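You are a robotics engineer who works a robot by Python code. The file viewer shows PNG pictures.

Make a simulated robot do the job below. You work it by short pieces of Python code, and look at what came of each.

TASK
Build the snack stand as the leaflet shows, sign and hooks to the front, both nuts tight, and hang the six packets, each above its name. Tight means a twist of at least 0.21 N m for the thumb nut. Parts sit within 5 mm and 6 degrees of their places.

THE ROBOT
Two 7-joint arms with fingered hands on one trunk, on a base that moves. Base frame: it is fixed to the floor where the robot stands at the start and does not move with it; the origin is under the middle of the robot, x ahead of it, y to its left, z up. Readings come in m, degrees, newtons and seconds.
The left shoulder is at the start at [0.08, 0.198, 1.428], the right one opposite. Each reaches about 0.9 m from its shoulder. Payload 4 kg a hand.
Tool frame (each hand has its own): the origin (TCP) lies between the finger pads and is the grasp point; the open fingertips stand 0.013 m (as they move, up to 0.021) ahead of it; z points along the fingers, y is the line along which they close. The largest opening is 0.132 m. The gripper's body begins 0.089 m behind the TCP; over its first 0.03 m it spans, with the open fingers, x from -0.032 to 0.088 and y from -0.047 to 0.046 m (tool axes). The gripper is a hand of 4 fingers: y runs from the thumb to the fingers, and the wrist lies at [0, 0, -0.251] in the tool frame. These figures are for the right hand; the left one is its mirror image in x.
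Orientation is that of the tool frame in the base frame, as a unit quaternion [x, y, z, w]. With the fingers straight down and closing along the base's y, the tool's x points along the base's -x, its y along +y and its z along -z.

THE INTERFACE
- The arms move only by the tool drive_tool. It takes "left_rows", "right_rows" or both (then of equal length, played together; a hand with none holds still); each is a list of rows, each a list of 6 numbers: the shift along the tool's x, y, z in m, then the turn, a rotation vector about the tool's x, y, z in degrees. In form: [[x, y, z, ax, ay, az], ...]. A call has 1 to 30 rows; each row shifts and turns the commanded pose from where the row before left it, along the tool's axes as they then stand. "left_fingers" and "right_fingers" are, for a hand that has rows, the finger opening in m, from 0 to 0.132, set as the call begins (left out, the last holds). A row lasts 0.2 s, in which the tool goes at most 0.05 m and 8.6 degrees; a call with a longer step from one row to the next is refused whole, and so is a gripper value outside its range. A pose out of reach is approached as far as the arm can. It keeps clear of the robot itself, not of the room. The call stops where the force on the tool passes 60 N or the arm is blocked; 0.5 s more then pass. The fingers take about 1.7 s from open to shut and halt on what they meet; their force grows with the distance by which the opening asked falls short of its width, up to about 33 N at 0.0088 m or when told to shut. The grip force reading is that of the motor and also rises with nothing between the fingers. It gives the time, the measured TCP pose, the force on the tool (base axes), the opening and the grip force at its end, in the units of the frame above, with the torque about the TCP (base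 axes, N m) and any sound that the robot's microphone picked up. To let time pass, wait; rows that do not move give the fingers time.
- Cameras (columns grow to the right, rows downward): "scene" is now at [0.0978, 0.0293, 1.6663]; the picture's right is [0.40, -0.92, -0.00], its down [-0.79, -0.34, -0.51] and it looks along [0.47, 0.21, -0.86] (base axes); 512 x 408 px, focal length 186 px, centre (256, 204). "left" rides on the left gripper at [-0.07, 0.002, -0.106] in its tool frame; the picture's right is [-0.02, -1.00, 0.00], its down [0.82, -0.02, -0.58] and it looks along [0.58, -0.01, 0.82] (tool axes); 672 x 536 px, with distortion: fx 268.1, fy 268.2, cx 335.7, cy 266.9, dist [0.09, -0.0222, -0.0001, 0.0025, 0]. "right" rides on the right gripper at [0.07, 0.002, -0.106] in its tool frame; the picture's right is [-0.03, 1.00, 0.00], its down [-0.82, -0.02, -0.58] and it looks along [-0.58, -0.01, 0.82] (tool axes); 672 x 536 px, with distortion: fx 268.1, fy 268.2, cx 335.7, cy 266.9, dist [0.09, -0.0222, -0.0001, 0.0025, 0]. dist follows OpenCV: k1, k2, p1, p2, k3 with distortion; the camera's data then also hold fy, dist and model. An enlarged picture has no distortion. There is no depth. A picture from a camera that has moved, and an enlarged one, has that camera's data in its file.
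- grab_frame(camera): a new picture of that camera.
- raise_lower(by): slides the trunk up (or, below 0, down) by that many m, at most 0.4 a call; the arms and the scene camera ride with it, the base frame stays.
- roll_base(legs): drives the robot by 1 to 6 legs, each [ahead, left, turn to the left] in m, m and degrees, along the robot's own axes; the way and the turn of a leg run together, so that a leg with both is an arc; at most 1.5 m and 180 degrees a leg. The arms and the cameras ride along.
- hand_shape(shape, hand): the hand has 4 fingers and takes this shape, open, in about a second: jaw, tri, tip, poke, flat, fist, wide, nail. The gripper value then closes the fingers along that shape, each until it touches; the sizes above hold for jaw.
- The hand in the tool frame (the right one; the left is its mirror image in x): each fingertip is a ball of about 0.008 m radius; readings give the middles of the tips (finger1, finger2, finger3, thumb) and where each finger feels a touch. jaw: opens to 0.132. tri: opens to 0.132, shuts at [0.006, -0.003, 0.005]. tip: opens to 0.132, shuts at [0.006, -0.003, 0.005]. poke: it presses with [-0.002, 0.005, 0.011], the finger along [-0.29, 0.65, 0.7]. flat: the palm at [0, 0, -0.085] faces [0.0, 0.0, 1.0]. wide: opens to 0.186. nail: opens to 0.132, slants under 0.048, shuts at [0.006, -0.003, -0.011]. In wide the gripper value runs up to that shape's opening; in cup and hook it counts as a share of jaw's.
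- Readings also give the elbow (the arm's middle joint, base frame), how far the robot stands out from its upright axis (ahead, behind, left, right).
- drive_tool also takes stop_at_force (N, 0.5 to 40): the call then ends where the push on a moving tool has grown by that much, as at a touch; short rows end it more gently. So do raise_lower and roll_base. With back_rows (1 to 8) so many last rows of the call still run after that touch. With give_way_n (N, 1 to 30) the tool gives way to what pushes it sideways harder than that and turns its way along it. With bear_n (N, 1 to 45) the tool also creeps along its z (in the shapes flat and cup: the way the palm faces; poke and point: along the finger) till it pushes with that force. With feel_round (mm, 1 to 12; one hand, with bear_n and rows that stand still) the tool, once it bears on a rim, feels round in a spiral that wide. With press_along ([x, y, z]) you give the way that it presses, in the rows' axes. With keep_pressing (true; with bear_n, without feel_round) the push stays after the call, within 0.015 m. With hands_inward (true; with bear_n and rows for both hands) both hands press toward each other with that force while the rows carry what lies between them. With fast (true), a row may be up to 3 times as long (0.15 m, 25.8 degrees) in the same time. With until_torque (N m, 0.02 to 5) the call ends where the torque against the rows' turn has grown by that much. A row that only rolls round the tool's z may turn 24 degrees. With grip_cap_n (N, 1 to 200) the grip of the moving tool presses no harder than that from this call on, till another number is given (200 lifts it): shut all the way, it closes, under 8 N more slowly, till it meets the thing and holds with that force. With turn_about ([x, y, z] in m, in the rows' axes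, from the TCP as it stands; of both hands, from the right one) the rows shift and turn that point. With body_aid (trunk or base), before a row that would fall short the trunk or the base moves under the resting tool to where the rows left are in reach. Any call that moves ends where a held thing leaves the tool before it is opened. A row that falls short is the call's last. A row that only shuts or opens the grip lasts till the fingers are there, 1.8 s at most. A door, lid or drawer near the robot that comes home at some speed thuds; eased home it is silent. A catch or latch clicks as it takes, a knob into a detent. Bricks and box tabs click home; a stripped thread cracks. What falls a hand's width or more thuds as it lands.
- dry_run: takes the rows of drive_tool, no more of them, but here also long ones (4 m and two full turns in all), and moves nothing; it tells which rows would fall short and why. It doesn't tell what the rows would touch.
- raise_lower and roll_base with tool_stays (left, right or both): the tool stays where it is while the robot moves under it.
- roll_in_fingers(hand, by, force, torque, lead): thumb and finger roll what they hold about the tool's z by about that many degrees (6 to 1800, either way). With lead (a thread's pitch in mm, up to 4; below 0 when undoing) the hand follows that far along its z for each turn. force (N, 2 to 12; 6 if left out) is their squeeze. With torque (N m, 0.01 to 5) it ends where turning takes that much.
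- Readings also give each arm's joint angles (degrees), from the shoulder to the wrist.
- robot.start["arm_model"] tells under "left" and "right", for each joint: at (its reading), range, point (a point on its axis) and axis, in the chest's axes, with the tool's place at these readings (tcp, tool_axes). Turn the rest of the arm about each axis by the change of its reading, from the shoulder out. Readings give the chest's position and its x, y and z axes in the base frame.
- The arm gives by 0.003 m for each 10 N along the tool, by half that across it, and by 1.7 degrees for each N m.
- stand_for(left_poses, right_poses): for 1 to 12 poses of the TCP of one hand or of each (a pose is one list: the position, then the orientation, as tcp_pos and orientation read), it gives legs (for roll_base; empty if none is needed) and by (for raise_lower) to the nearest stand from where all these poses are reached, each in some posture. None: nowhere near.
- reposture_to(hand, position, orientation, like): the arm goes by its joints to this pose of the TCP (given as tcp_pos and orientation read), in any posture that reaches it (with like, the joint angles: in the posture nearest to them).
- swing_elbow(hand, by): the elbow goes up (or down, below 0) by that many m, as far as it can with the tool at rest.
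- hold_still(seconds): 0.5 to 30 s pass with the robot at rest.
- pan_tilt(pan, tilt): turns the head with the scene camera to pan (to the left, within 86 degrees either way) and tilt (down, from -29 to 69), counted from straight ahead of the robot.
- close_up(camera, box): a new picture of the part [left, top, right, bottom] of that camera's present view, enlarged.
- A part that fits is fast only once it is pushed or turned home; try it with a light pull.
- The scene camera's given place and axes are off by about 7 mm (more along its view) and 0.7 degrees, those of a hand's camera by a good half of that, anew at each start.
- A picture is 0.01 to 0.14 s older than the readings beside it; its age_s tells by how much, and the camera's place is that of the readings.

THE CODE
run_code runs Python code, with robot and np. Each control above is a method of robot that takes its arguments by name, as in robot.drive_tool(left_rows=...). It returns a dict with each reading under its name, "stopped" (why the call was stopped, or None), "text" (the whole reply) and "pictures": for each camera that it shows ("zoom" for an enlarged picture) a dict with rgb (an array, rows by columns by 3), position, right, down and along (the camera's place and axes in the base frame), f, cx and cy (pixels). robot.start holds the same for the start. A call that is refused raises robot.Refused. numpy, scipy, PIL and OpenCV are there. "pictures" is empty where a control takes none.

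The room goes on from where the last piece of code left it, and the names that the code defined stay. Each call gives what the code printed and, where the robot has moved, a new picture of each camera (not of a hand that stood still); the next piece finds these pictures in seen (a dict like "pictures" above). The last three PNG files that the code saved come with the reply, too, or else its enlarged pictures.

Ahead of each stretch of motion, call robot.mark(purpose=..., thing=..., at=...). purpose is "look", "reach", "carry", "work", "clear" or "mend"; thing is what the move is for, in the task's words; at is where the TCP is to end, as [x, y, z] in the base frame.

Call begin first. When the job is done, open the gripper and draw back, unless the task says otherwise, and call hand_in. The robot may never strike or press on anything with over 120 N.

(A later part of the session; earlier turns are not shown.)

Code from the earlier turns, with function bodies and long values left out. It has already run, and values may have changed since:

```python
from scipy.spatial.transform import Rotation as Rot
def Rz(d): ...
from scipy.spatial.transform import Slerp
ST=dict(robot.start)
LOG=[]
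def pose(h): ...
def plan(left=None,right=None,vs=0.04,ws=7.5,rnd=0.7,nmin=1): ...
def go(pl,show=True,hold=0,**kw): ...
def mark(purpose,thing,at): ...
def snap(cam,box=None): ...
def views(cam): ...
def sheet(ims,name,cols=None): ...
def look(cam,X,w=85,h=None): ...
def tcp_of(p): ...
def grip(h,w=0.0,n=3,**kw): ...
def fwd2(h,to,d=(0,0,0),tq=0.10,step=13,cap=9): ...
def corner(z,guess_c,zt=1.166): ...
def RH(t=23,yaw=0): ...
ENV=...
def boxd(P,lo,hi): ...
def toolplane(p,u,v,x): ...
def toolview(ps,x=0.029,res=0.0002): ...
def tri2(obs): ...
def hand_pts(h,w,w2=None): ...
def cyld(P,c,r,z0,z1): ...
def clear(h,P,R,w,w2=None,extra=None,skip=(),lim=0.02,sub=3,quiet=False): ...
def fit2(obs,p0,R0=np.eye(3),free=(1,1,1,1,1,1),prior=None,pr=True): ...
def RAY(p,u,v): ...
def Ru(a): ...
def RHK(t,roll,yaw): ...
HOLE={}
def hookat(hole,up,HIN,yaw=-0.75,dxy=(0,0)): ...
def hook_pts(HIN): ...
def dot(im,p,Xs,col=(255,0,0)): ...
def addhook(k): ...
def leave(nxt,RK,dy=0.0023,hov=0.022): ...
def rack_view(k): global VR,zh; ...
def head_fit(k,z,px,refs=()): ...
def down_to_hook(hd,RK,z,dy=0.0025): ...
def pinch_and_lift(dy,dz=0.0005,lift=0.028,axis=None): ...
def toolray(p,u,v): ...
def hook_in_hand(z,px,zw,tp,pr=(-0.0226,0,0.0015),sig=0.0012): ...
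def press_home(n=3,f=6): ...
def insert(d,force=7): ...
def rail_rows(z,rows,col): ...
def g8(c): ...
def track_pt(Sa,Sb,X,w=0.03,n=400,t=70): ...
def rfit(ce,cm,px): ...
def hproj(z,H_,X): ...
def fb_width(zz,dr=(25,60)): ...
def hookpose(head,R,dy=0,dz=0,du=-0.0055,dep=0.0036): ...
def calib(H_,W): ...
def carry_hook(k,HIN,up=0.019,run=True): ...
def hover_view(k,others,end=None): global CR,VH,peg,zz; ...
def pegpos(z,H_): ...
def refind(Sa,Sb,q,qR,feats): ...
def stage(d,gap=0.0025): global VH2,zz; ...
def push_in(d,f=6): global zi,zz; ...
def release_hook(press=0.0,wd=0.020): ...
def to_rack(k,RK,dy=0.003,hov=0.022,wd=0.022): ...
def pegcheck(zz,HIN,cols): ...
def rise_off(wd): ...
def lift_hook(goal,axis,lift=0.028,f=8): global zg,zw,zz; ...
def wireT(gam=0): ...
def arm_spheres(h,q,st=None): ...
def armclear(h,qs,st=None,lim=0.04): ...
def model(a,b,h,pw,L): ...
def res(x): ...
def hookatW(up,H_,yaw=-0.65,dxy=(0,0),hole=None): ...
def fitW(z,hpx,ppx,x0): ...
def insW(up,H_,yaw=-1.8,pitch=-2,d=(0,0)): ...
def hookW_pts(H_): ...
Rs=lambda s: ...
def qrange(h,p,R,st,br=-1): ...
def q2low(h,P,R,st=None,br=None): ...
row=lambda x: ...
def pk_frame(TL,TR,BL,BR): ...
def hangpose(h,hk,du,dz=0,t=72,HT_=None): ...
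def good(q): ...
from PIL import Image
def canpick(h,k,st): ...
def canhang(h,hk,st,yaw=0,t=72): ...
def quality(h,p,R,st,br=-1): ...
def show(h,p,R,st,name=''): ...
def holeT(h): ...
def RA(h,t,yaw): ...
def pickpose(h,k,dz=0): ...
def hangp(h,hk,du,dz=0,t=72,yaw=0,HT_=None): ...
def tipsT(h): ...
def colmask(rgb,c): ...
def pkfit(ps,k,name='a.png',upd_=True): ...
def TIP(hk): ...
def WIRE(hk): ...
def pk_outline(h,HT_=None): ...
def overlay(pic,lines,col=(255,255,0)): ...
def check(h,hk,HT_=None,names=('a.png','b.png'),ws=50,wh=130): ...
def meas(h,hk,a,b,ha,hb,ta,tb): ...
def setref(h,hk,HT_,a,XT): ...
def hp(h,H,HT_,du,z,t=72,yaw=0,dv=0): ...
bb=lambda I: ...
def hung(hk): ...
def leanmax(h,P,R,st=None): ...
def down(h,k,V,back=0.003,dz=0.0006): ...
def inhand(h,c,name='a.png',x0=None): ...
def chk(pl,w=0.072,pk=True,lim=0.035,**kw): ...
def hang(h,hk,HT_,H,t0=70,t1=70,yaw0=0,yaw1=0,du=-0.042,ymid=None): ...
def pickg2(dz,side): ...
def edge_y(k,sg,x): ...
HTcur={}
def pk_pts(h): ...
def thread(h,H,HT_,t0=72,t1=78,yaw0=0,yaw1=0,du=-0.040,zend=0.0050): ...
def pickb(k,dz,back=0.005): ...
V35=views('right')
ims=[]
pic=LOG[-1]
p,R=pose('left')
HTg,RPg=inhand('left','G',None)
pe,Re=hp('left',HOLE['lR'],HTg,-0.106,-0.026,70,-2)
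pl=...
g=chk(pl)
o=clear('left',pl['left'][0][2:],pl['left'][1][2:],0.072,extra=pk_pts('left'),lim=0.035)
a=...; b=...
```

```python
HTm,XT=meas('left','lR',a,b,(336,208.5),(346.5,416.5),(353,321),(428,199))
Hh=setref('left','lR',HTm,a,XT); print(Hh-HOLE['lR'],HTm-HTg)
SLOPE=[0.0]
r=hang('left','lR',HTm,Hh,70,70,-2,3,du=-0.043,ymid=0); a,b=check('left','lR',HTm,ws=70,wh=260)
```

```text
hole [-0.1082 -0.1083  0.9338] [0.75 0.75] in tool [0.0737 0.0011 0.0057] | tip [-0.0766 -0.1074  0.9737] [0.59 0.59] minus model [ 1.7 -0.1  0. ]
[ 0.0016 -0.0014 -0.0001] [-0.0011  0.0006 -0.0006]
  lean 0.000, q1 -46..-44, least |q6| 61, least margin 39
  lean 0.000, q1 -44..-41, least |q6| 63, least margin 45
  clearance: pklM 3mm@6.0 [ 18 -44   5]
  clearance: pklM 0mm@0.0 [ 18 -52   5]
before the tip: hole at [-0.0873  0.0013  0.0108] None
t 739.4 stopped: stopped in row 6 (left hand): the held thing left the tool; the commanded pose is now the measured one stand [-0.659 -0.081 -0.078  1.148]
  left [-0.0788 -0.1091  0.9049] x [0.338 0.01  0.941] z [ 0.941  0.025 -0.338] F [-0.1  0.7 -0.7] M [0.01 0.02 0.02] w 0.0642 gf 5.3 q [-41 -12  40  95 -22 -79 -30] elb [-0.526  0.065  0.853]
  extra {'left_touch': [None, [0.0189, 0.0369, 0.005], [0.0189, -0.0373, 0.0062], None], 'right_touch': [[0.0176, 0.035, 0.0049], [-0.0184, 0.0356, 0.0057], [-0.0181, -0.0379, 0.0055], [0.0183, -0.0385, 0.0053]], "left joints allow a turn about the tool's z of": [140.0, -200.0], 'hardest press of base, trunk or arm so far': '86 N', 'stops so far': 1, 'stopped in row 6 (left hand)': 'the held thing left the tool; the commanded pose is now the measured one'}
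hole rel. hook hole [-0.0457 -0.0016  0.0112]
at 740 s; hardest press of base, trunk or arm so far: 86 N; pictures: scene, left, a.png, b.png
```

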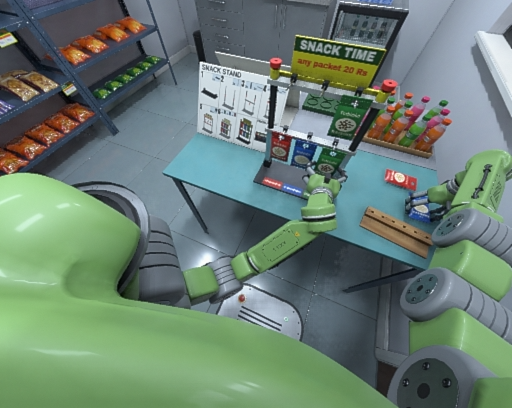

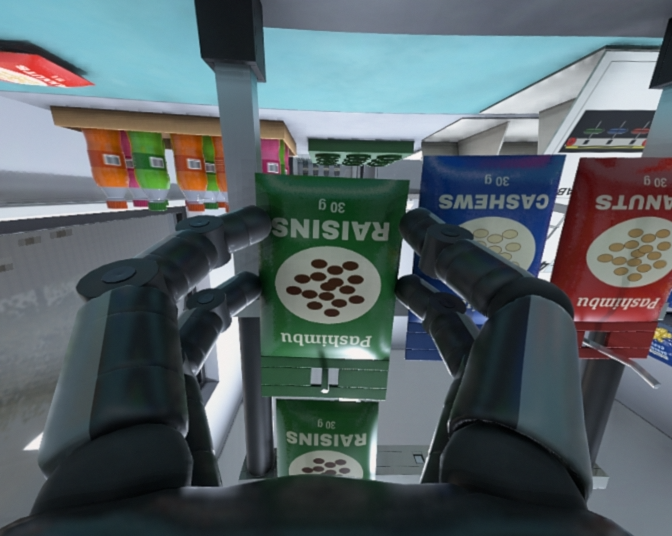

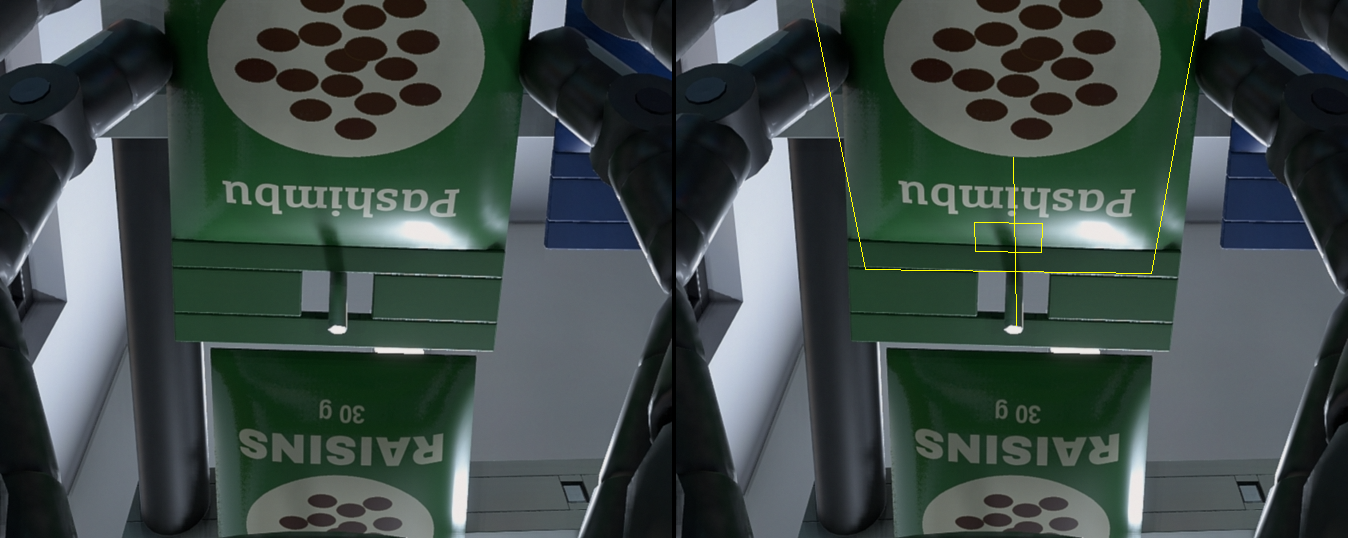

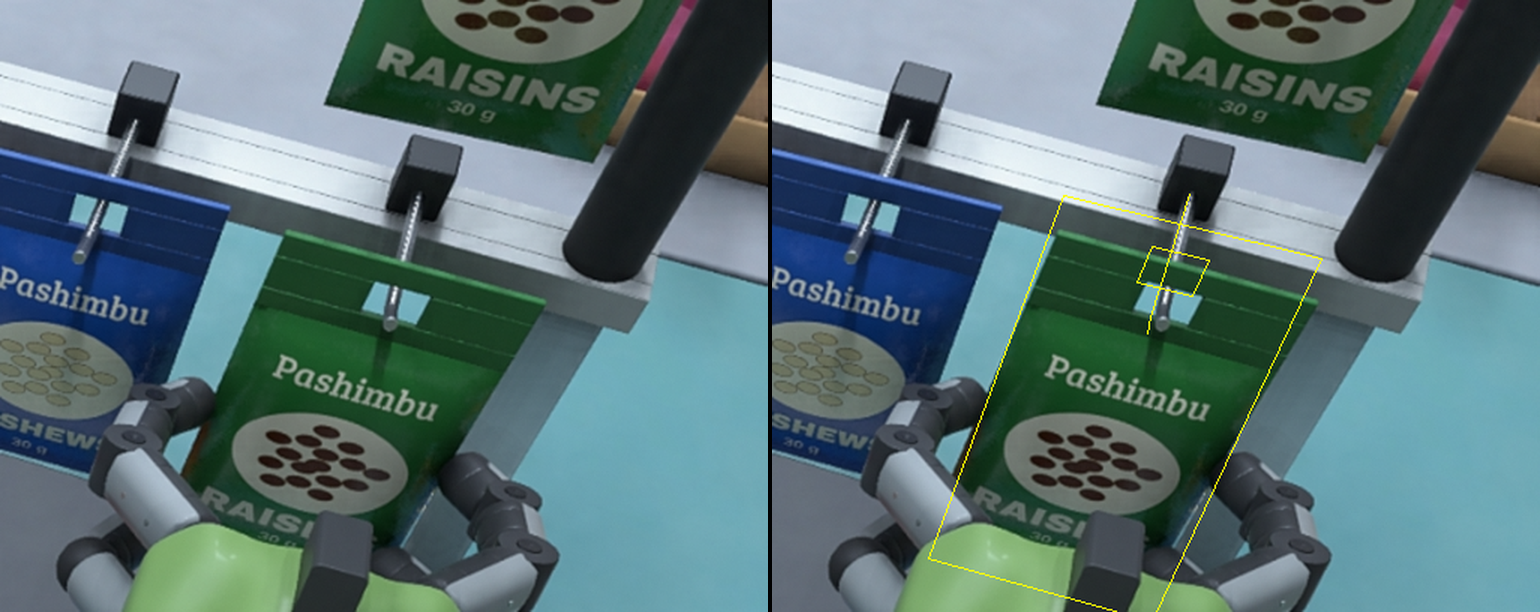

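```python
p,R=pose('left'); print(ST['left_fingertips'])
a=look('left',TIP('lR')+[0.01,0,0],w=130); b=look('scene',HOLE['lR']+[-0.04,0,0.008],w=40)
bb=lambda I:I.resize((I.width*3//2,I.height*3//2),Image.LANCZOS)
L=[(WIRE('lR'),False),(np.array([HOLE['lR']+x for x in([-.0075,.0075,0],[-.0075,-.0075,0],[-.0075,-.0075,.0177],[-.0075,.0075,.0177])]),True)]
Image.fromarray(a['rgb']).save('a.png'); sheet([bb(Image.fromarray(b['rgb'])),bb(overlay(b,L))],'b.png')
HTx,RPx=inhand('left','G','c.png',x0=np.array([0.07,0,-0.008]))
```

```text
[[-0.0181, 0.033, 0.0032], [0.0178, 0.0422, 0.0044], [0.0182, -0.0416, 0.0046], [-0.0179, -0.0404, 0.0047]]
left hole in tool [ 0.0672  0.0001 -0.0072] rot [-2.  -2.2  2.1] n 48 med res 0.38 px
at 743 s; hardest press of base, trunk or arm so far: 86 N; pictures: a.png, b.png, c.png
```

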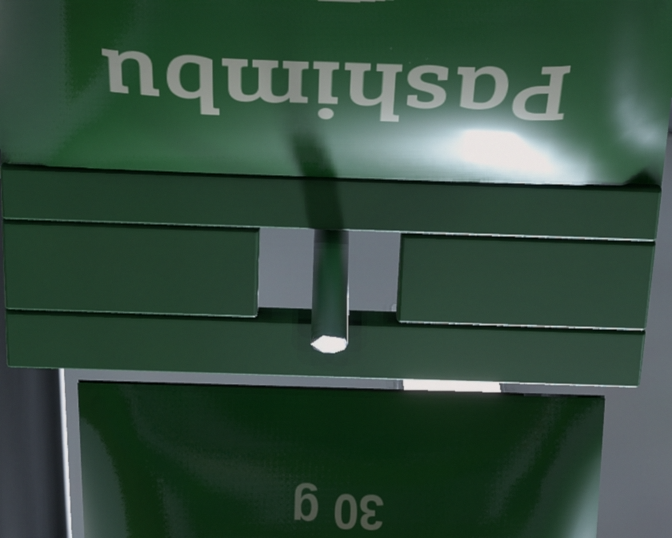

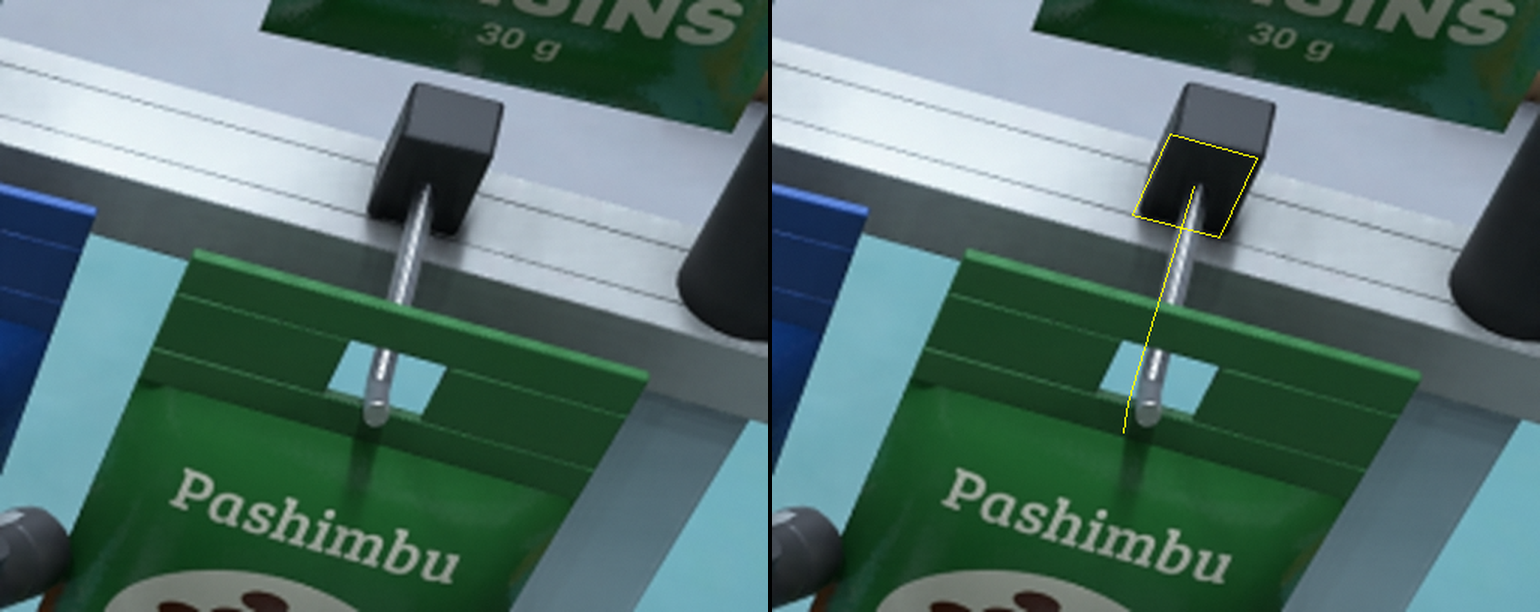

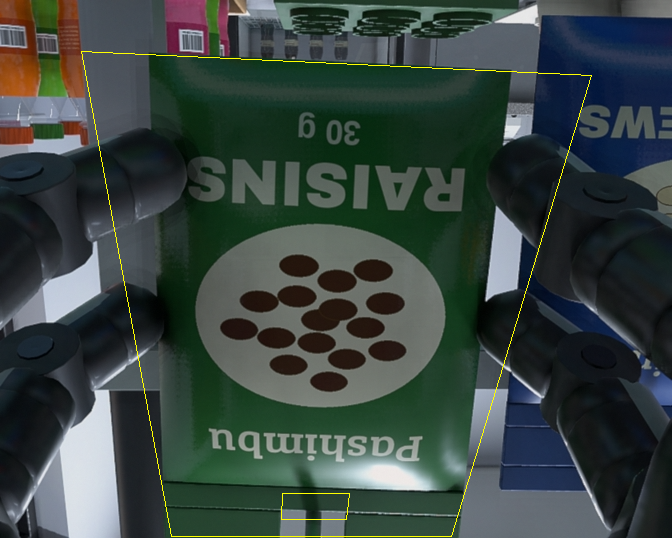

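```python
cpic=LOG[-1]
def Hf(X): return np.round(Rz(0.65)@(X-HOLE['lR']),4)
Xh,e=tri2([(a,329.5,274),(b,386/1.5,378/1.5)]); print('hole',Hf(Xh),e)
Xt,e=tri2([(a,329,344),(b,376/1.5,413/1.5)]); print('tip',Hf(Xt),e,'before',Hf(XT))
obs=[(a,258,228,[0.00575,0.00825,0]),]
# packet frame: x to the header, y to the left as the tool's, z away from the robot
obs=[(a,8,367,[0.0138,0.037,-0.001]),(a,639,387,[0.0138,-0.037,-0.001]),(a,257,317,[0.00575,0.00825,-0.001]),(a,397,322,[0.00575,-0.00825,-0.001]),
     (cpic,150,55,[-0.1122,0.037,0]),(cpic,509,71,[-0.1122,-0.037,0]),(b,195/1.5,254/1.5,[0.0138,-0.037,-0.001]),(b,646/1.5,378/1.5,[0.0138,0.037,-0.001])]
print(np.round(R[:,1],2))
Pp,Rp_=fit2(obs,Xh,RA('left',90,0)); print('hole',Hf(Pp),'up axis',np.round(Rp_[:,0],3),'normal',np.round(Rp_[:,2],3))
pt,Rt=tcp_of(a); print('tcp',Hf(pt),Hf(p)); print([Hf(pt+Rt@np.array(t)) for t in ST['left_fingertips']])
```

```text
hole [-0.0631 -0.0015  0.0144] [1.08 1.08]
tip [-0.0731 -0.0015  0.0155] [0.98 0.98] before [-0.0738 -0.0001  0.0125]
[ 0.03 -1.    0.  ]
  fit [-0.0649 -0.1086  0.9759] rot [-125.39   -0.16 -125.96] res mm [0.85 0.62 0.82 0.45 0.52 0.19 1.89 0.88]
hole [-0.0621 -0.0011  0.0147] up axis [-0.004 -0.027  1.   ] normal [1.    0.029 0.005]
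tcp [-0.0762 -0.0005 -0.057 ] [-0.076  -0.0017 -0.0563]
[array([-0.0781, -0.0336, -0.075 ]), array([-0.0644, -0.0422, -0.0417]), array([-0.0672,  0.0415, -0.0415]), array([-0.0794,  0.0398, -0.0755])]
at 743 s; hardest press of base, trunk or arm so far: 86 N; pictures: none, as the robot has not moved
```

```python
p,R=pose('left'); mark('mend','raisins packet',p+[0,0,-0.0105])
W=np.array([p+[0.0004*s,0.0012*s,-0.0105*s] for s in(0,0.3,0.65,0.9,1)])
r=go({'left':(W,np.array([R]*5))},stop_at_force=3)
a=look('left',TIP('lR')+[0.01,0,0],w=130); b=look('scene',HOLE['lR']+[-0.04,0,0.008],w=40)
Image.fromarray(a['rgb']).save('a.png'); sheet([bb(Image.fromarray(b['rgb'])),bb(overlay(b,L))],'b.png'); print(pose('left')[0]-p)
```

```text
t 744.0 stopped: None stand [-0.659 -0.081 -0.078  1.148]
  left [-0.076  -0.1089  0.8928] x [0.338 0.009 0.941] z [ 0.941  0.022 -0.338] F [ 0.1  0.5 -0.5] M [ 0.01 -0.    0.01] w 0.0642 gf 5.1 q [-41 -12  40  94 -22 -77 -29] elb [-0.528  0.069  0.851]
  extra {'left_touch': [None, [0.0184, 0.0369, 0.0059], [0.0191, -0.0368, 0.0056], None], 'right_touch': [[0.0175, 0.0353, 0.0049], [-0.018, 0.0356, 0.0053], [-0.0188, -0.0386, 0.0052], [0.0193, -0.0392, 0.0058]], "left joints allow a turn about the tool's z of": [140.0, -200.0], 'hardest press of base, trunk or arm so far': '86 N', 'stops so far': 1}
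[ 0.0028  0.0002 -0.0121]
at 744 s; hardest press of base, trunk or arm so far: 86 N; pictures: scene, left, a.png, b.png
```

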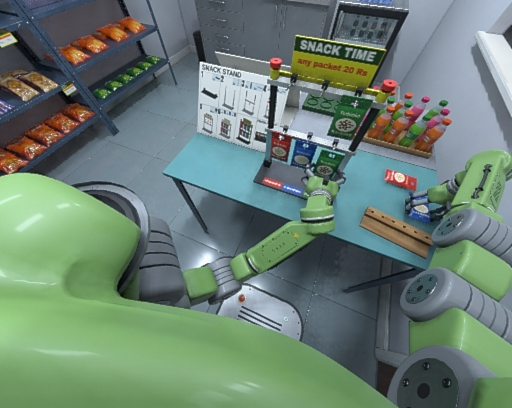

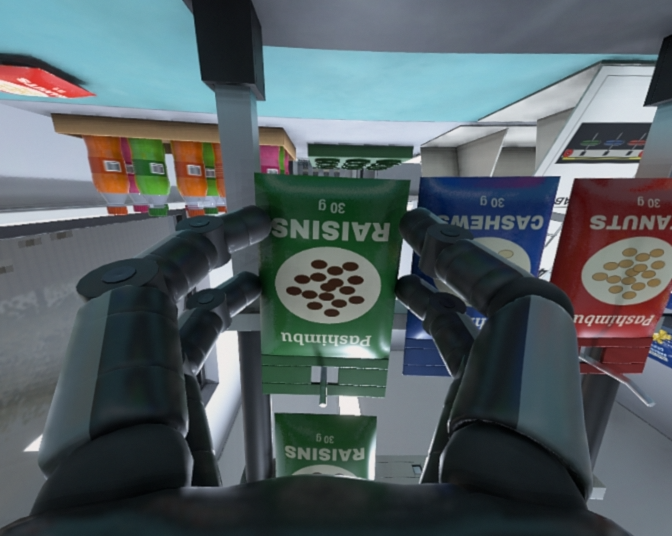

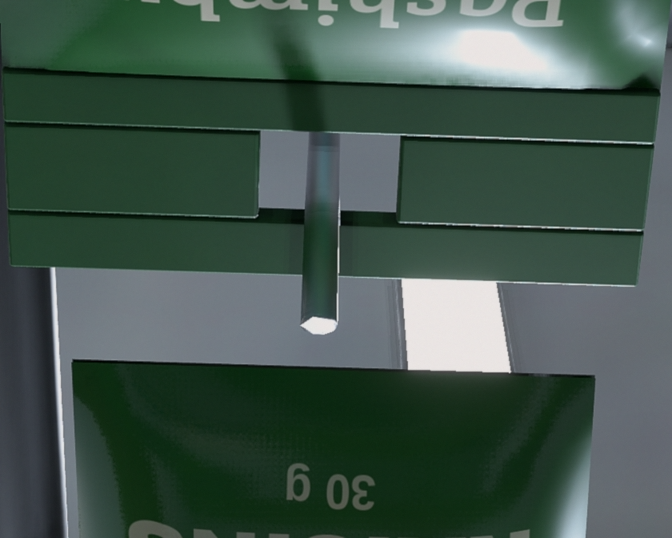

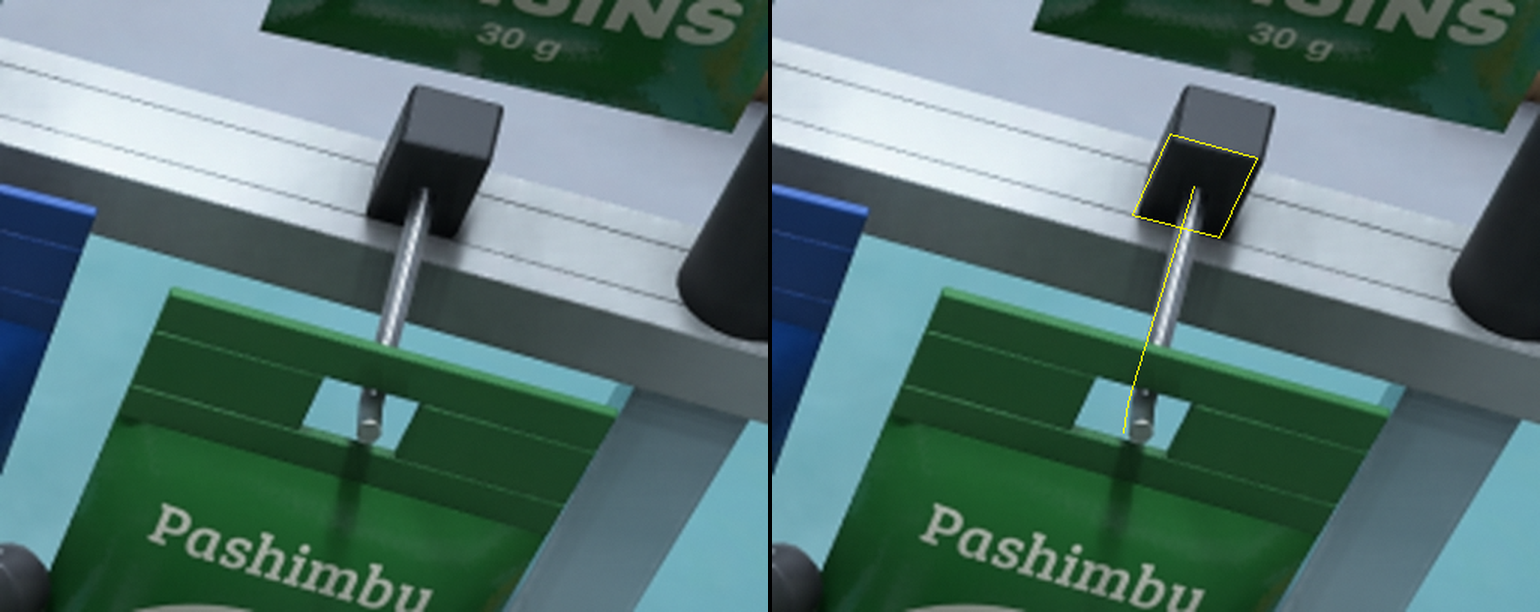

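```python
p,R=pose('left'); mark('mend','raisins packet',HOLE['lR']+[-0.061,0,-0.016])
ST.pop('left_touch',None); r=grip('left',0.083,n=2)
if r.get('left_touch') is None or all(t is None for t in r['left_touch']):
    p,R=pose('left'); r=go({'left':(np.array([p,p+[-0.008,0,0.001],p+[-0.018,0,0.004],p+[-0.023,0,0.008]]),np.array([R]*4))})
a=look('left',TIP('lR')+[0.01,0,-0.01],w=200); b=look('scene',HOLE['lR']+[-0.05,0.03,-0.02],w=70)
Image.fromarray(a['rgb']).save('a.png'); bb(Image.fromarray(b['rgb'])).save('b.png')
```

```text
t 745.5 stopped: None stand [-0.659 -0.081 -0.078  1.148]
  left [-0.076  -0.1089  0.8928] x [0.338 0.01  0.941] z [ 0.941  0.025 -0.338] F [-0.3 -0.1 -0.2] M [-0.01 -0.01  0.01] w 0.0828 gf 0.0 q [-41 -12  40  94 -22 -77 -29] elb [-0.53   0.07   0.848]
  extra {'left_mean force': [0.22, 0.05, -0.18], 'right_mean force': [-0.22, 0.04, 0.81], 'right_touch': [[0.0178, 0.0347, 0.0047], [-0.0184, 0.0358, 0.0045], [-0.0173, -0.0382, 0.0053], [0.0189, -0.0393, 0.0053]], "left joints allow a turn about the tool's z of": [140.0, -200.0], 'hardest press of base, trunk or arm so far': '86 N', 'stops so far': 1}
t 746.6 stopped: None stand [-0.659 -0.081 -0.078  1.148]
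  left [-0.1001 -0.1078  0.901 ] x [0.338 0.01  0.941] z [ 0.941  0.025 -0.338] F [-0.6 -0.6 -0.2] M [-0.01 -0.01 -0.01] w 0.0828 gf 0.0 q [-43 -16  41  98 -23 -80 -28] elb [-0.538  0.077  0.847]
  extra {'right_touch': [[0.0175, 0.035, 0.0052], [-0.0182, 0.0357, 0.005], [-0.0185, -0.0383, 0.0049], [0.0189, -0.0394, 0.0045]], "left joints allow a turn about the tool's z of": [150.0, -200.0], 'hardest press of base, trunk or arm so far': '86 N', 'stops so far': 1}
at 747 s; hardest press of base, trunk or arm so far: 86 N; pictures: scene, left, a.png, b.png
```

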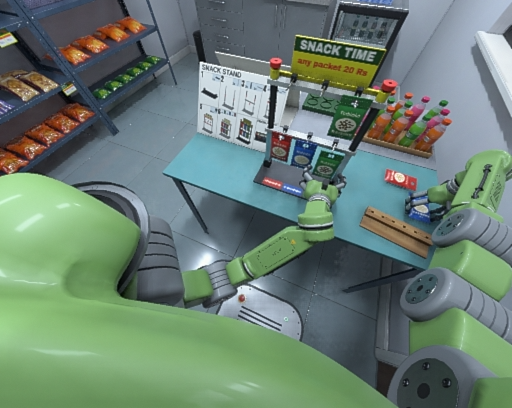

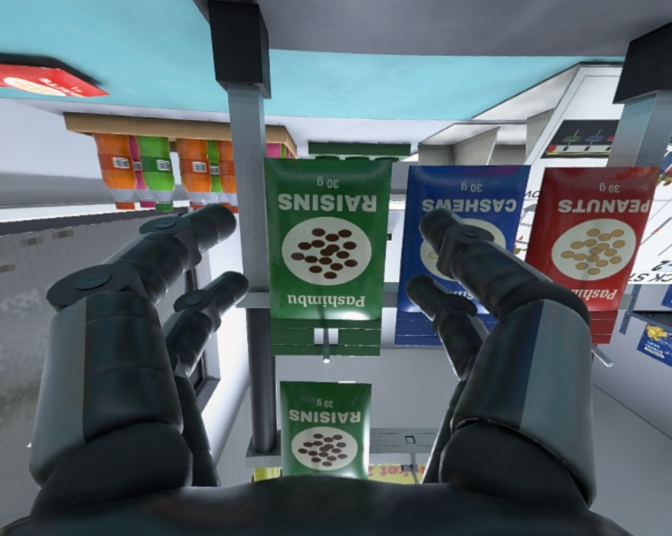

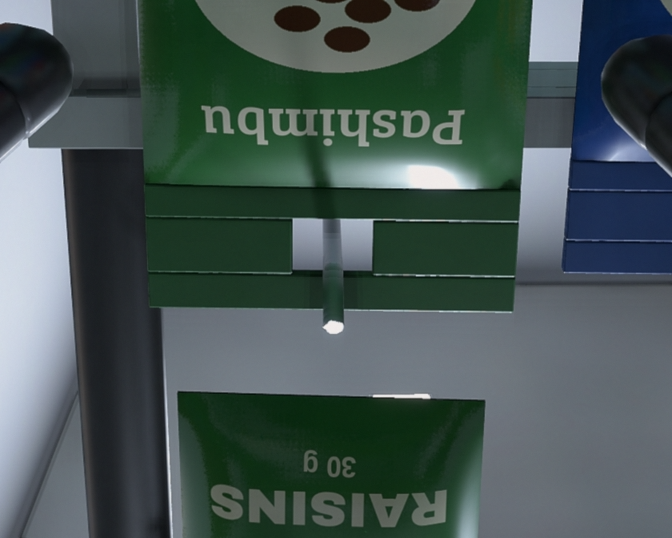

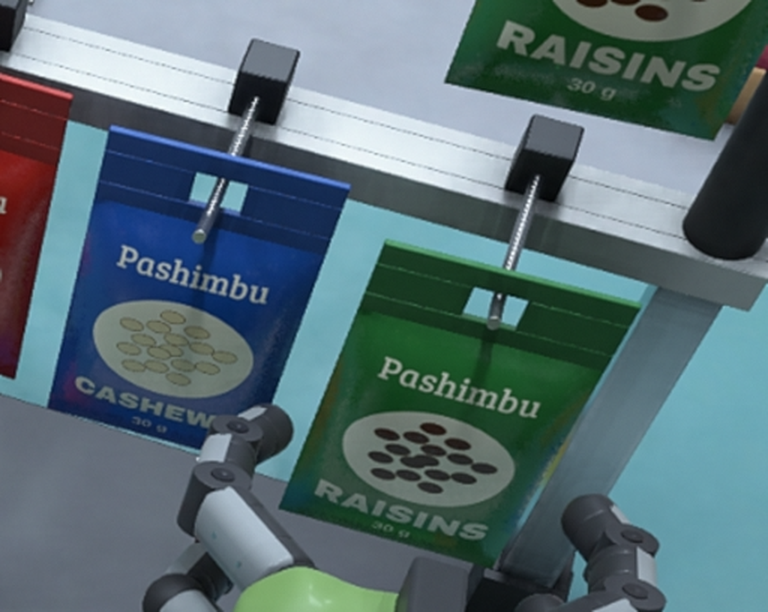

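```python
Xh,e=tri2([(a,333,247),(b,495/1.5,308/1.5)]); print('hole',Hf(Xh),e)
Xt,e=tri2([(a,333,326),(b,493/1.5,324/1.5)]); print('tip',Hf(Xt),e)
p,R=pose('left'); pt,Rt=tcp_of(a); print(p-pt)
o,d=RAY(a,333,247); Xh=o+d*((Xh-o)@d); Xh=Xh+0.5*(p-pt)
Rn=RA('left',70,-0.65); off=Rn@np.array([0.018,0,0.0045])
pre=Xh+[-0.009-0.0075,0,0]-off; print(Hf(pre),Hf(p),Hf(p+off))
P=np.array([p,p+(pre-p)*[-0.1,0.2,0.17],p+(pre-p)*[-0.1,0.5,0.42],p+(pre-p)*[0,0.8,0.68],p+(pre-p)*[0.4,1,0.9],pre]); Rr=Slerp([0,1],Rot.from_matrix([R,Rn]))([0,.2,.5,.8,1,1]).as_matrix()
ENV['pklR']=(np.array([Xh[0]-0.0085,Xh[1]-0.037,Xh[2]-0.112]),np.array([Xh[0]+0.0105,Xh[1]+0.037,Xh[2]-0.0135])); ENV['hdlR']=(np.array([Xh[0],Xh[1]-0.037,Xh[2]-0.0135]),np.array([Xh[0]+0.002,Xh[1]+0.037,Xh[2]+0.0138]))
clear('left',P,Rr,0.036,lim=0.03); clear('left',P[:3],Rr[:3],0.08,lim=0.03); leanmax('left',P,Rr)
clear('left',[pre,pre+[0.028,0,0]],[Rn,Rn],0.036,lim=0.03,skip=('pklR','hdlR'))
```

```text
hole [-0.0596 -0.0007  0.    ] [0.02 0.02]
tip [-0.0748 -0.0007  0.0074] [0.08 0.08]
[-0.0004  0.001  -0.0009]
[-0.0867 -0.0004 -0.0158] [-0.0973 -0.0007 -0.0602] [-0.0869 -0.0007 -0.0448]
  clearance: pklR 7mm@4.7 [ 18 -26   5]; hdlR 8mm@5.0 [ 18 -26   5]; wirelR 17mm@5.0 [ 18 -26   5]; pklM 24mm@5.0 [ 18 -26   5]
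  clearance: pklM 25mm@0.0 [ 18 -48   5]; pklR 12mm@0.0 [18 48  5]; hdlR 24mm@2.0 [18 48  5]
  lean 0.000, q1 -43..-41, least |q6| 66, least margin 44
  clearance: wirelR 17mm@0.0 [ 18 -26   5]; pklM 5mm@1.0 [ 18 -41 -13]; lrail 26mm@1.0 [ 18 -26   5]; wirelM 28mm@1.0 [ 18 -51 -42]
at 747 s; hardest press of base, trunk or arm so far: 86 N; pictures: none, as the robot has not moved
```

```python
mark('mend','raisins packet',pre+[0.027,0,0.001])
r=go({'left':(P,Rr)},left_fingers=0.032)
p,R=pose('left'); print('tips',[Hf(p+R@np.array(t)) for t in ST['left_fingertips']])
a=look('left',TIP('lR')+[0.01,0,-0.01],w=260); b=look('scene',HOLE['lR']+[-0.05,0.01,-0.01],w=55)
Image.fromarray(a['rgb']).save('a.png'); bb(Image.fromarray(b['rgb'])).save('b.png')
```

```text
t 748.1 stopped: None stand [-0.659 -0.081 -0.078  1.148]
  left [-0.09   -0.1064  0.944 ] x [ 0.341 -0.004  0.94 ] z [ 0.94  -0.009 -0.341] F [-0.9  0.3 -0.2] M [0.02 0.03 0.  ] w 0.0316 gf 0.0 q [-41 -14  46  98 -16 -84 -34] elb [-0.523  0.062  0.862]
  extra {'right_touch': [[0.018, 0.0347, 0.0052], [-0.018, 0.0359, 0.0054], [-0.0176, -0.0387, 0.005], [0.019, -0.0389, 0.006]], "left joints allow a turn about the tool's z of": [140.0, -200.0], 'hardest press of base, trunk or arm so far': '86 N', 'stops so far': 1}
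tips [array([-0.0886, -0.0233, -0.0359]), array([-0.0762, -0.0229, -0.0018]), array([-0.0766,  0.0249, -0.002 ]), array([-0.0884,  0.025 , -0.0363])]
at 748 s; hardest press of base, trunk or arm so far: 86 N; pictures: scene, left, a.png, b.png
```

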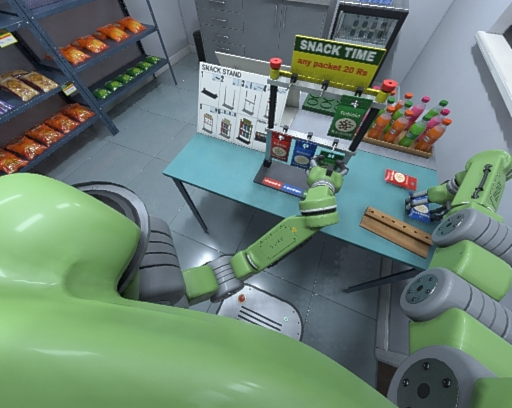

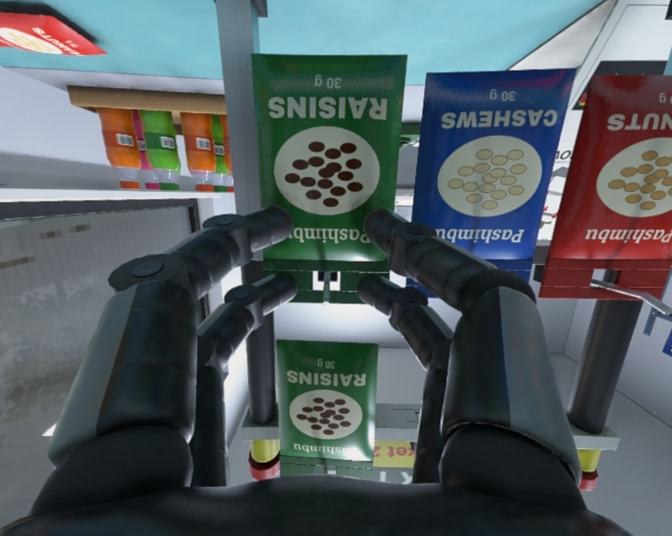

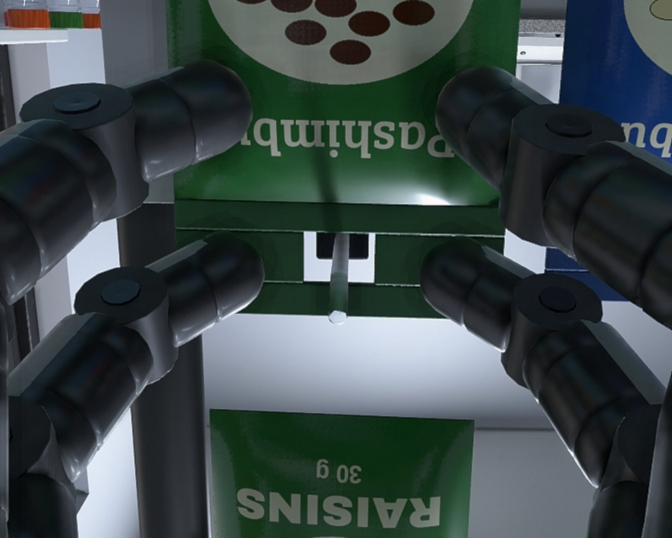

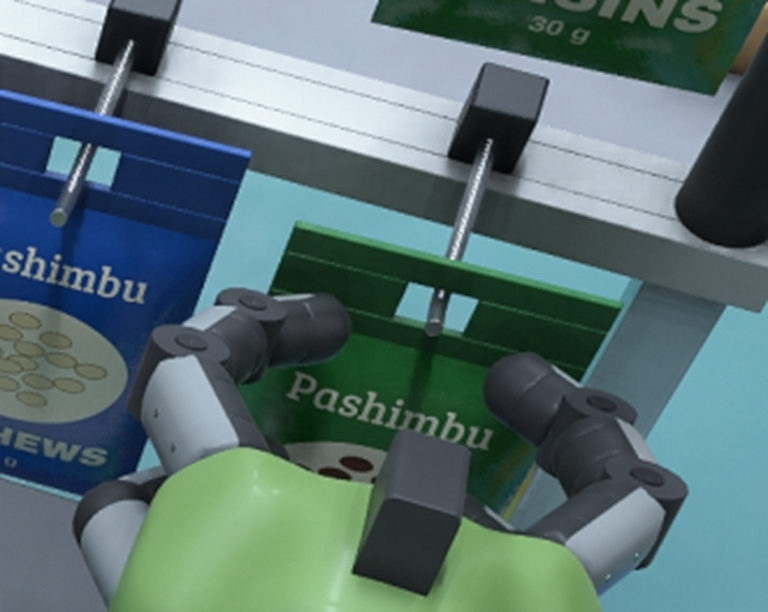

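```python
p,R=pose('left'); D_=np.array([0.0268,-0.0014,0.0038])
W=np.array([p+D_*[s,min(1,2*s),min(1,1.6*s)] for s in(0,0.2,0.38,0.56,0.74,0.9,1)])
r=go({'left':(W,np.array([R]*len(W)))},stop_at_force=2.5)
p,R=pose('left'); print('tips',[Hf(p+R@np.array(t)) for t in ST['left_fingertips']])
a=look('left',TIP('lR')+[0.02,0,-0.01],w=260); b=look('scene',HOLE['lR']+[-0.04,0.04,-0.01],w=85)
Image.fromarray(a['rgb']).save('a.png'); bb(Image.fromarray(b['rgb'])).save('b.png')
```

```text
t 749.7 stopped: None stand [-0.659 -0.081 -0.078  1.148]
  left [-0.0625 -0.1102  0.9493] x [ 0.34  -0.005  0.94 ] z [ 0.94 -0.01 -0.34] F [-1.  -0.9  0.6] M [-0.01 -0.02 -0.01] w 0.0317 gf 0.0 q [-38  -9  45  94 -15 -82 -36] elb [-0.506  0.055  0.866]
  extra {'right_touch': [[0.0173, 0.0355, 0.0054], [-0.018, 0.036, 0.0057], [-0.0178, -0.038, 0.0045], [0.0185, -0.039, 0.0059]], "left joints allow a turn about the tool's z of": [130.0, -210.0], 'hardest press of base, trunk or arm so far': '86 N', 'stops so far': 1}
tips [array([-0.0611, -0.0267, -0.0307]), array([-0.0488, -0.0264,  0.0035]), array([-0.0491,  0.0214,  0.0033]), array([-0.0609,  0.0216, -0.031 ])]
at 750 s; hardest press of base, trunk or arm so far: 86 N; pictures: scene, left, a.png, b.png
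```

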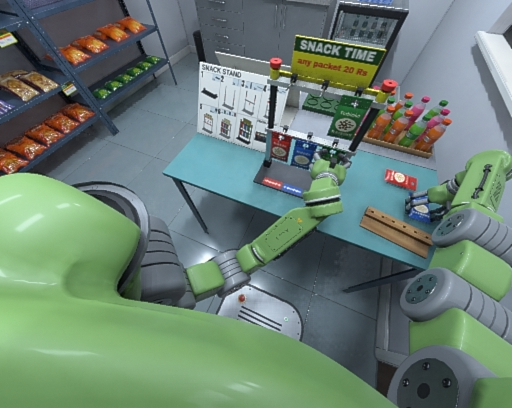

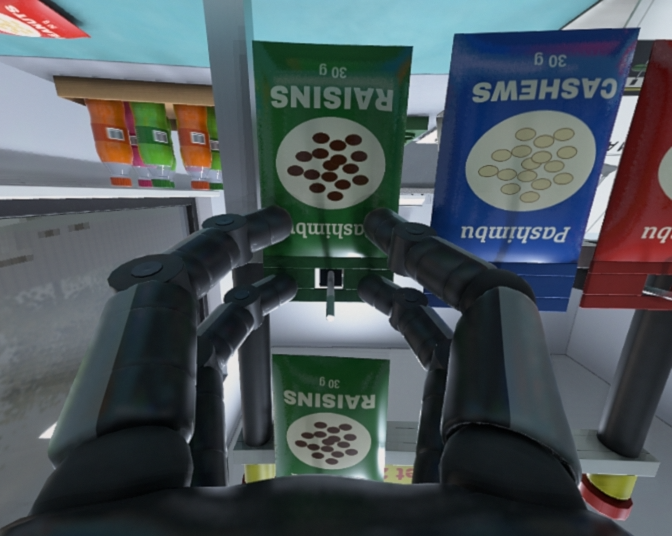

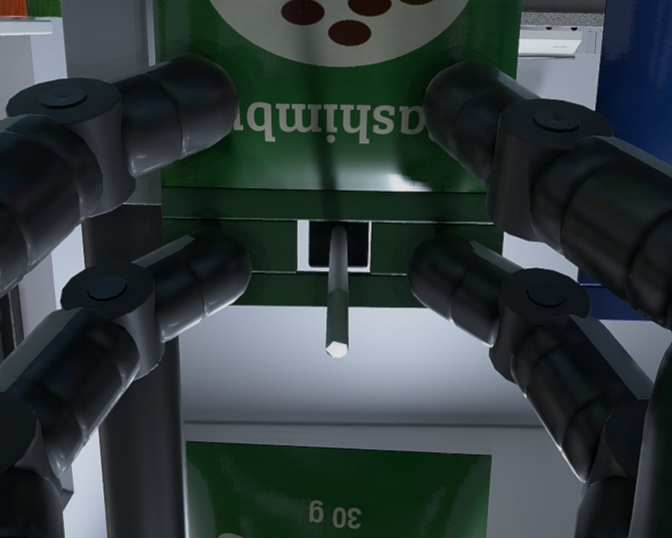

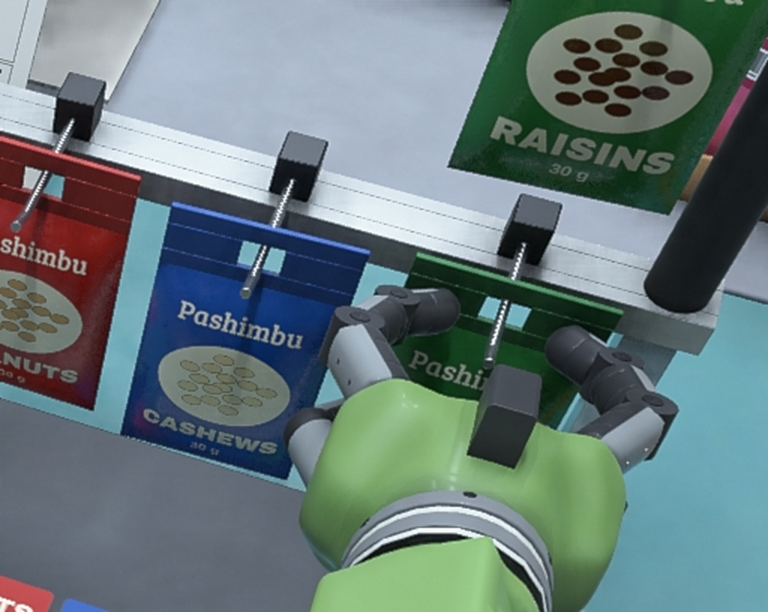

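```python
a=look('left',HOLE['lM']+[-0.055,0,0.003],w=170); b=look('scene',HOLE['lM']+[-0.04,0.0,0.0],w=40)
sheet([Image.fromarray(a['rgb']),bb(Image.fromarray(b['rgb']))],'a.png')
c=snap('scene',[246,128,286,160]); bb(Image.fromarray(c['rgb'])).save('b.png')
```

```text
at 750 s; hardest press of base, trunk or arm so far: 86 N; pictures: a.png, b.png
```

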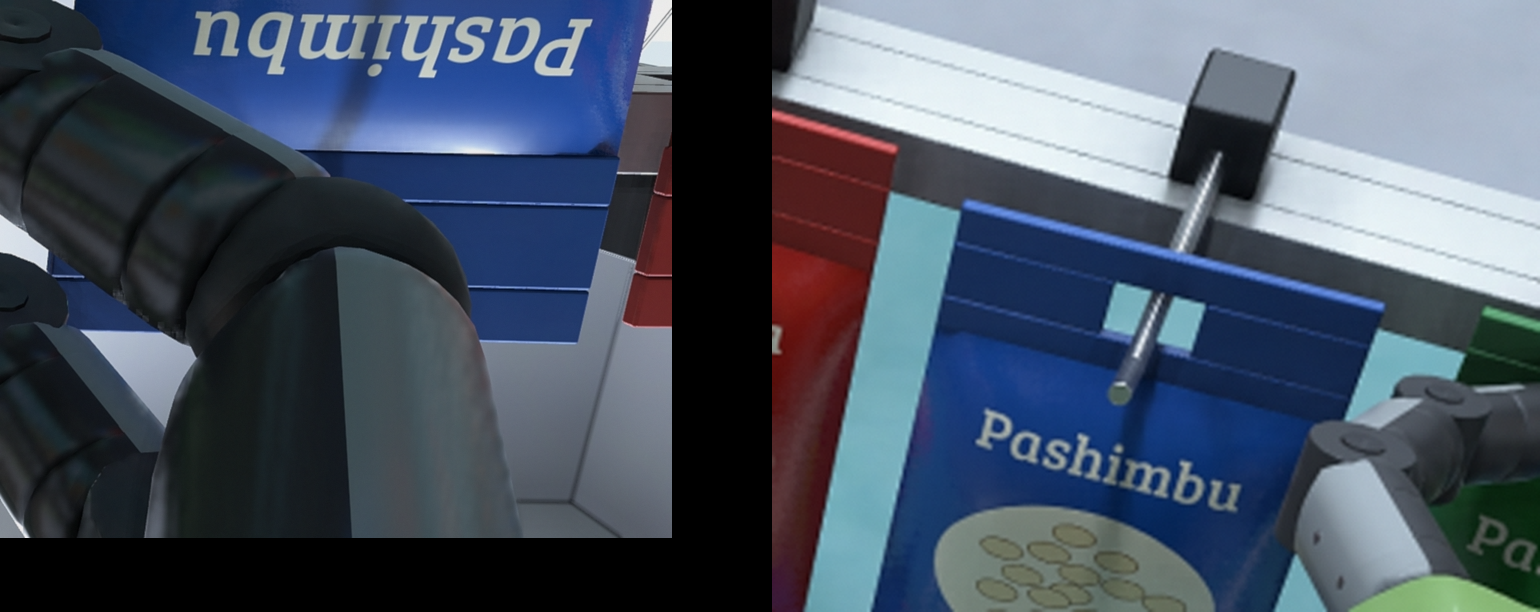

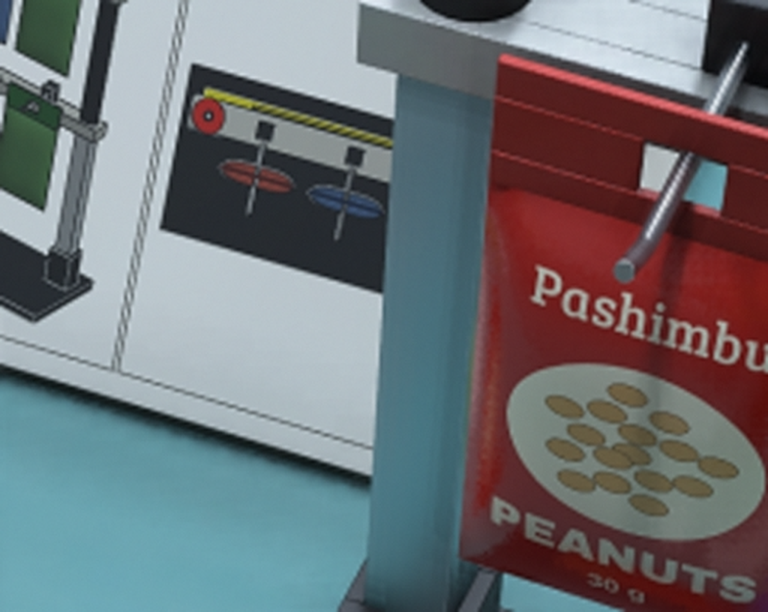

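```python
X1,e=tri2([(a,576,342),(b,190/1.5,209/1.5)]); print('blue top-left',np.round(Rz(0.65)@(X1-HOLE['lM']),4),e)
X2,e=tri2([(a,624,324),(b,(897-772)/1.5,154/1.5)]); print('red top-right',np.round(Rz(0.65)@(X2-HOLE['lL']),4),e)
o,d=RAY(b,(1384-772)/1.5,311/1.5); X3=o+d*(X1[2]-o[2])/d[2]; print('blue top-right',np.round(Rz(0.65)@(X3-HOLE['lM']),4))
o,d=RAY(b,(1483-772)/1.5,317/1.5); X4=o+d*(X1[2]+0.0005-o[2])/d[2]; print('green top-left',np.round(Rz(0.65)@(X4-HOLE['lR']),4))
```

```text
blue top-left [-0.0493  0.0365  0.0154] [0.1 0.1]
red top-right [-0.0411 -0.0371  0.0161] [0.11 0.11]
blue top-right [-0.0453 -0.0371  0.0154]
green top-left [-0.0406  0.0348  0.0159]
at 750 s; hardest press of base, trunk or arm so far: 86 N; pictures: none, as the robot has not moved
```

```python
def HF(X,hk): return np.round(Rz(0.65)@(X-HOLE[hk]),4)
for k in('pklR','hdlR'): ENV.pop(k)
hung('lR')
p,R=pose('left'); Rn=RA('left',70,-0.65); off=Rn@np.array([0.018,0,0.0045])
def tipat(hk,du,dv=0,z=0.002): return HOLE[hk]+Rz(-0.65)@np.array([du,dv,z])-off
pl=plan(left=[(tipat('lR',-0.098,-0.002),Rn),(tipat('lM',-0.098),Rn),(tipat('lM',-0.066),Rn)],vs=0.02,rnd=0.45)
P,Rr=pl['left']; print(len(P)-1); o=clear('left',P,Rr,0.032,lim=0.03,skip=('pklR','pklM')); leanmax('left',P,Rr)
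if min(v[0] for k,v in o.items() if k.startswith('wire'))>0.005:
    mark('reach','cashews packet',P[-1]); go(pl); p,R=pose('left'); print('tips',[HF(p+R@np.array(t),'lM') for t in ST['left_fingertips']])
```

```text
10
  clearance: lrail 28mm@0.0 [ 18 -24   5]; wirelR 11mm@0.0 [ 18 -24   5]; wirelM 14mm@9.0 [18 24  5]; pklL 22mm@10.0 [ 18 -29  -1]
  lean 0.000, q1 -43..-26, least |q6| 62, least margin 36
t 752.5 stopped: None stand [-0.659 -0.081 -0.078  1.148]
  left [-0.0785 -0.0183  0.9492] x [ 0.343 -0.004  0.939] z [ 0.939 -0.011 -0.343] F [ 0.3 -0.5 -0.2] M [-0.02  0.02 -0.01] w 0.0317 gf 0.1 q [-26 -22  48 106  -4 -78 -47] elb [-0.543  0.096  0.86 ]
  extra {'right_touch': [[0.0179, 0.0352, 0.0048], [-0.0178, 0.0355, 0.0051], [-0.0181, -0.0374, 0.0046], [0.0184, -0.0394, 0.005]], "left joints allow a turn about the tool's z of": [120.0, -220.0], 'hardest press of base, trunk or arm so far': '86 N', 'stops so far': 1}
tips [array([-0.0783, -0.0229, -0.0307]), array([-0.0659, -0.0225,  0.0034]), array([-0.0661,  0.0253,  0.0032]), array([-0.078 ,  0.0254, -0.0311])]
at 752 s; hardest press of base, trunk or arm so far: 86 N; pictures: scene, left
```

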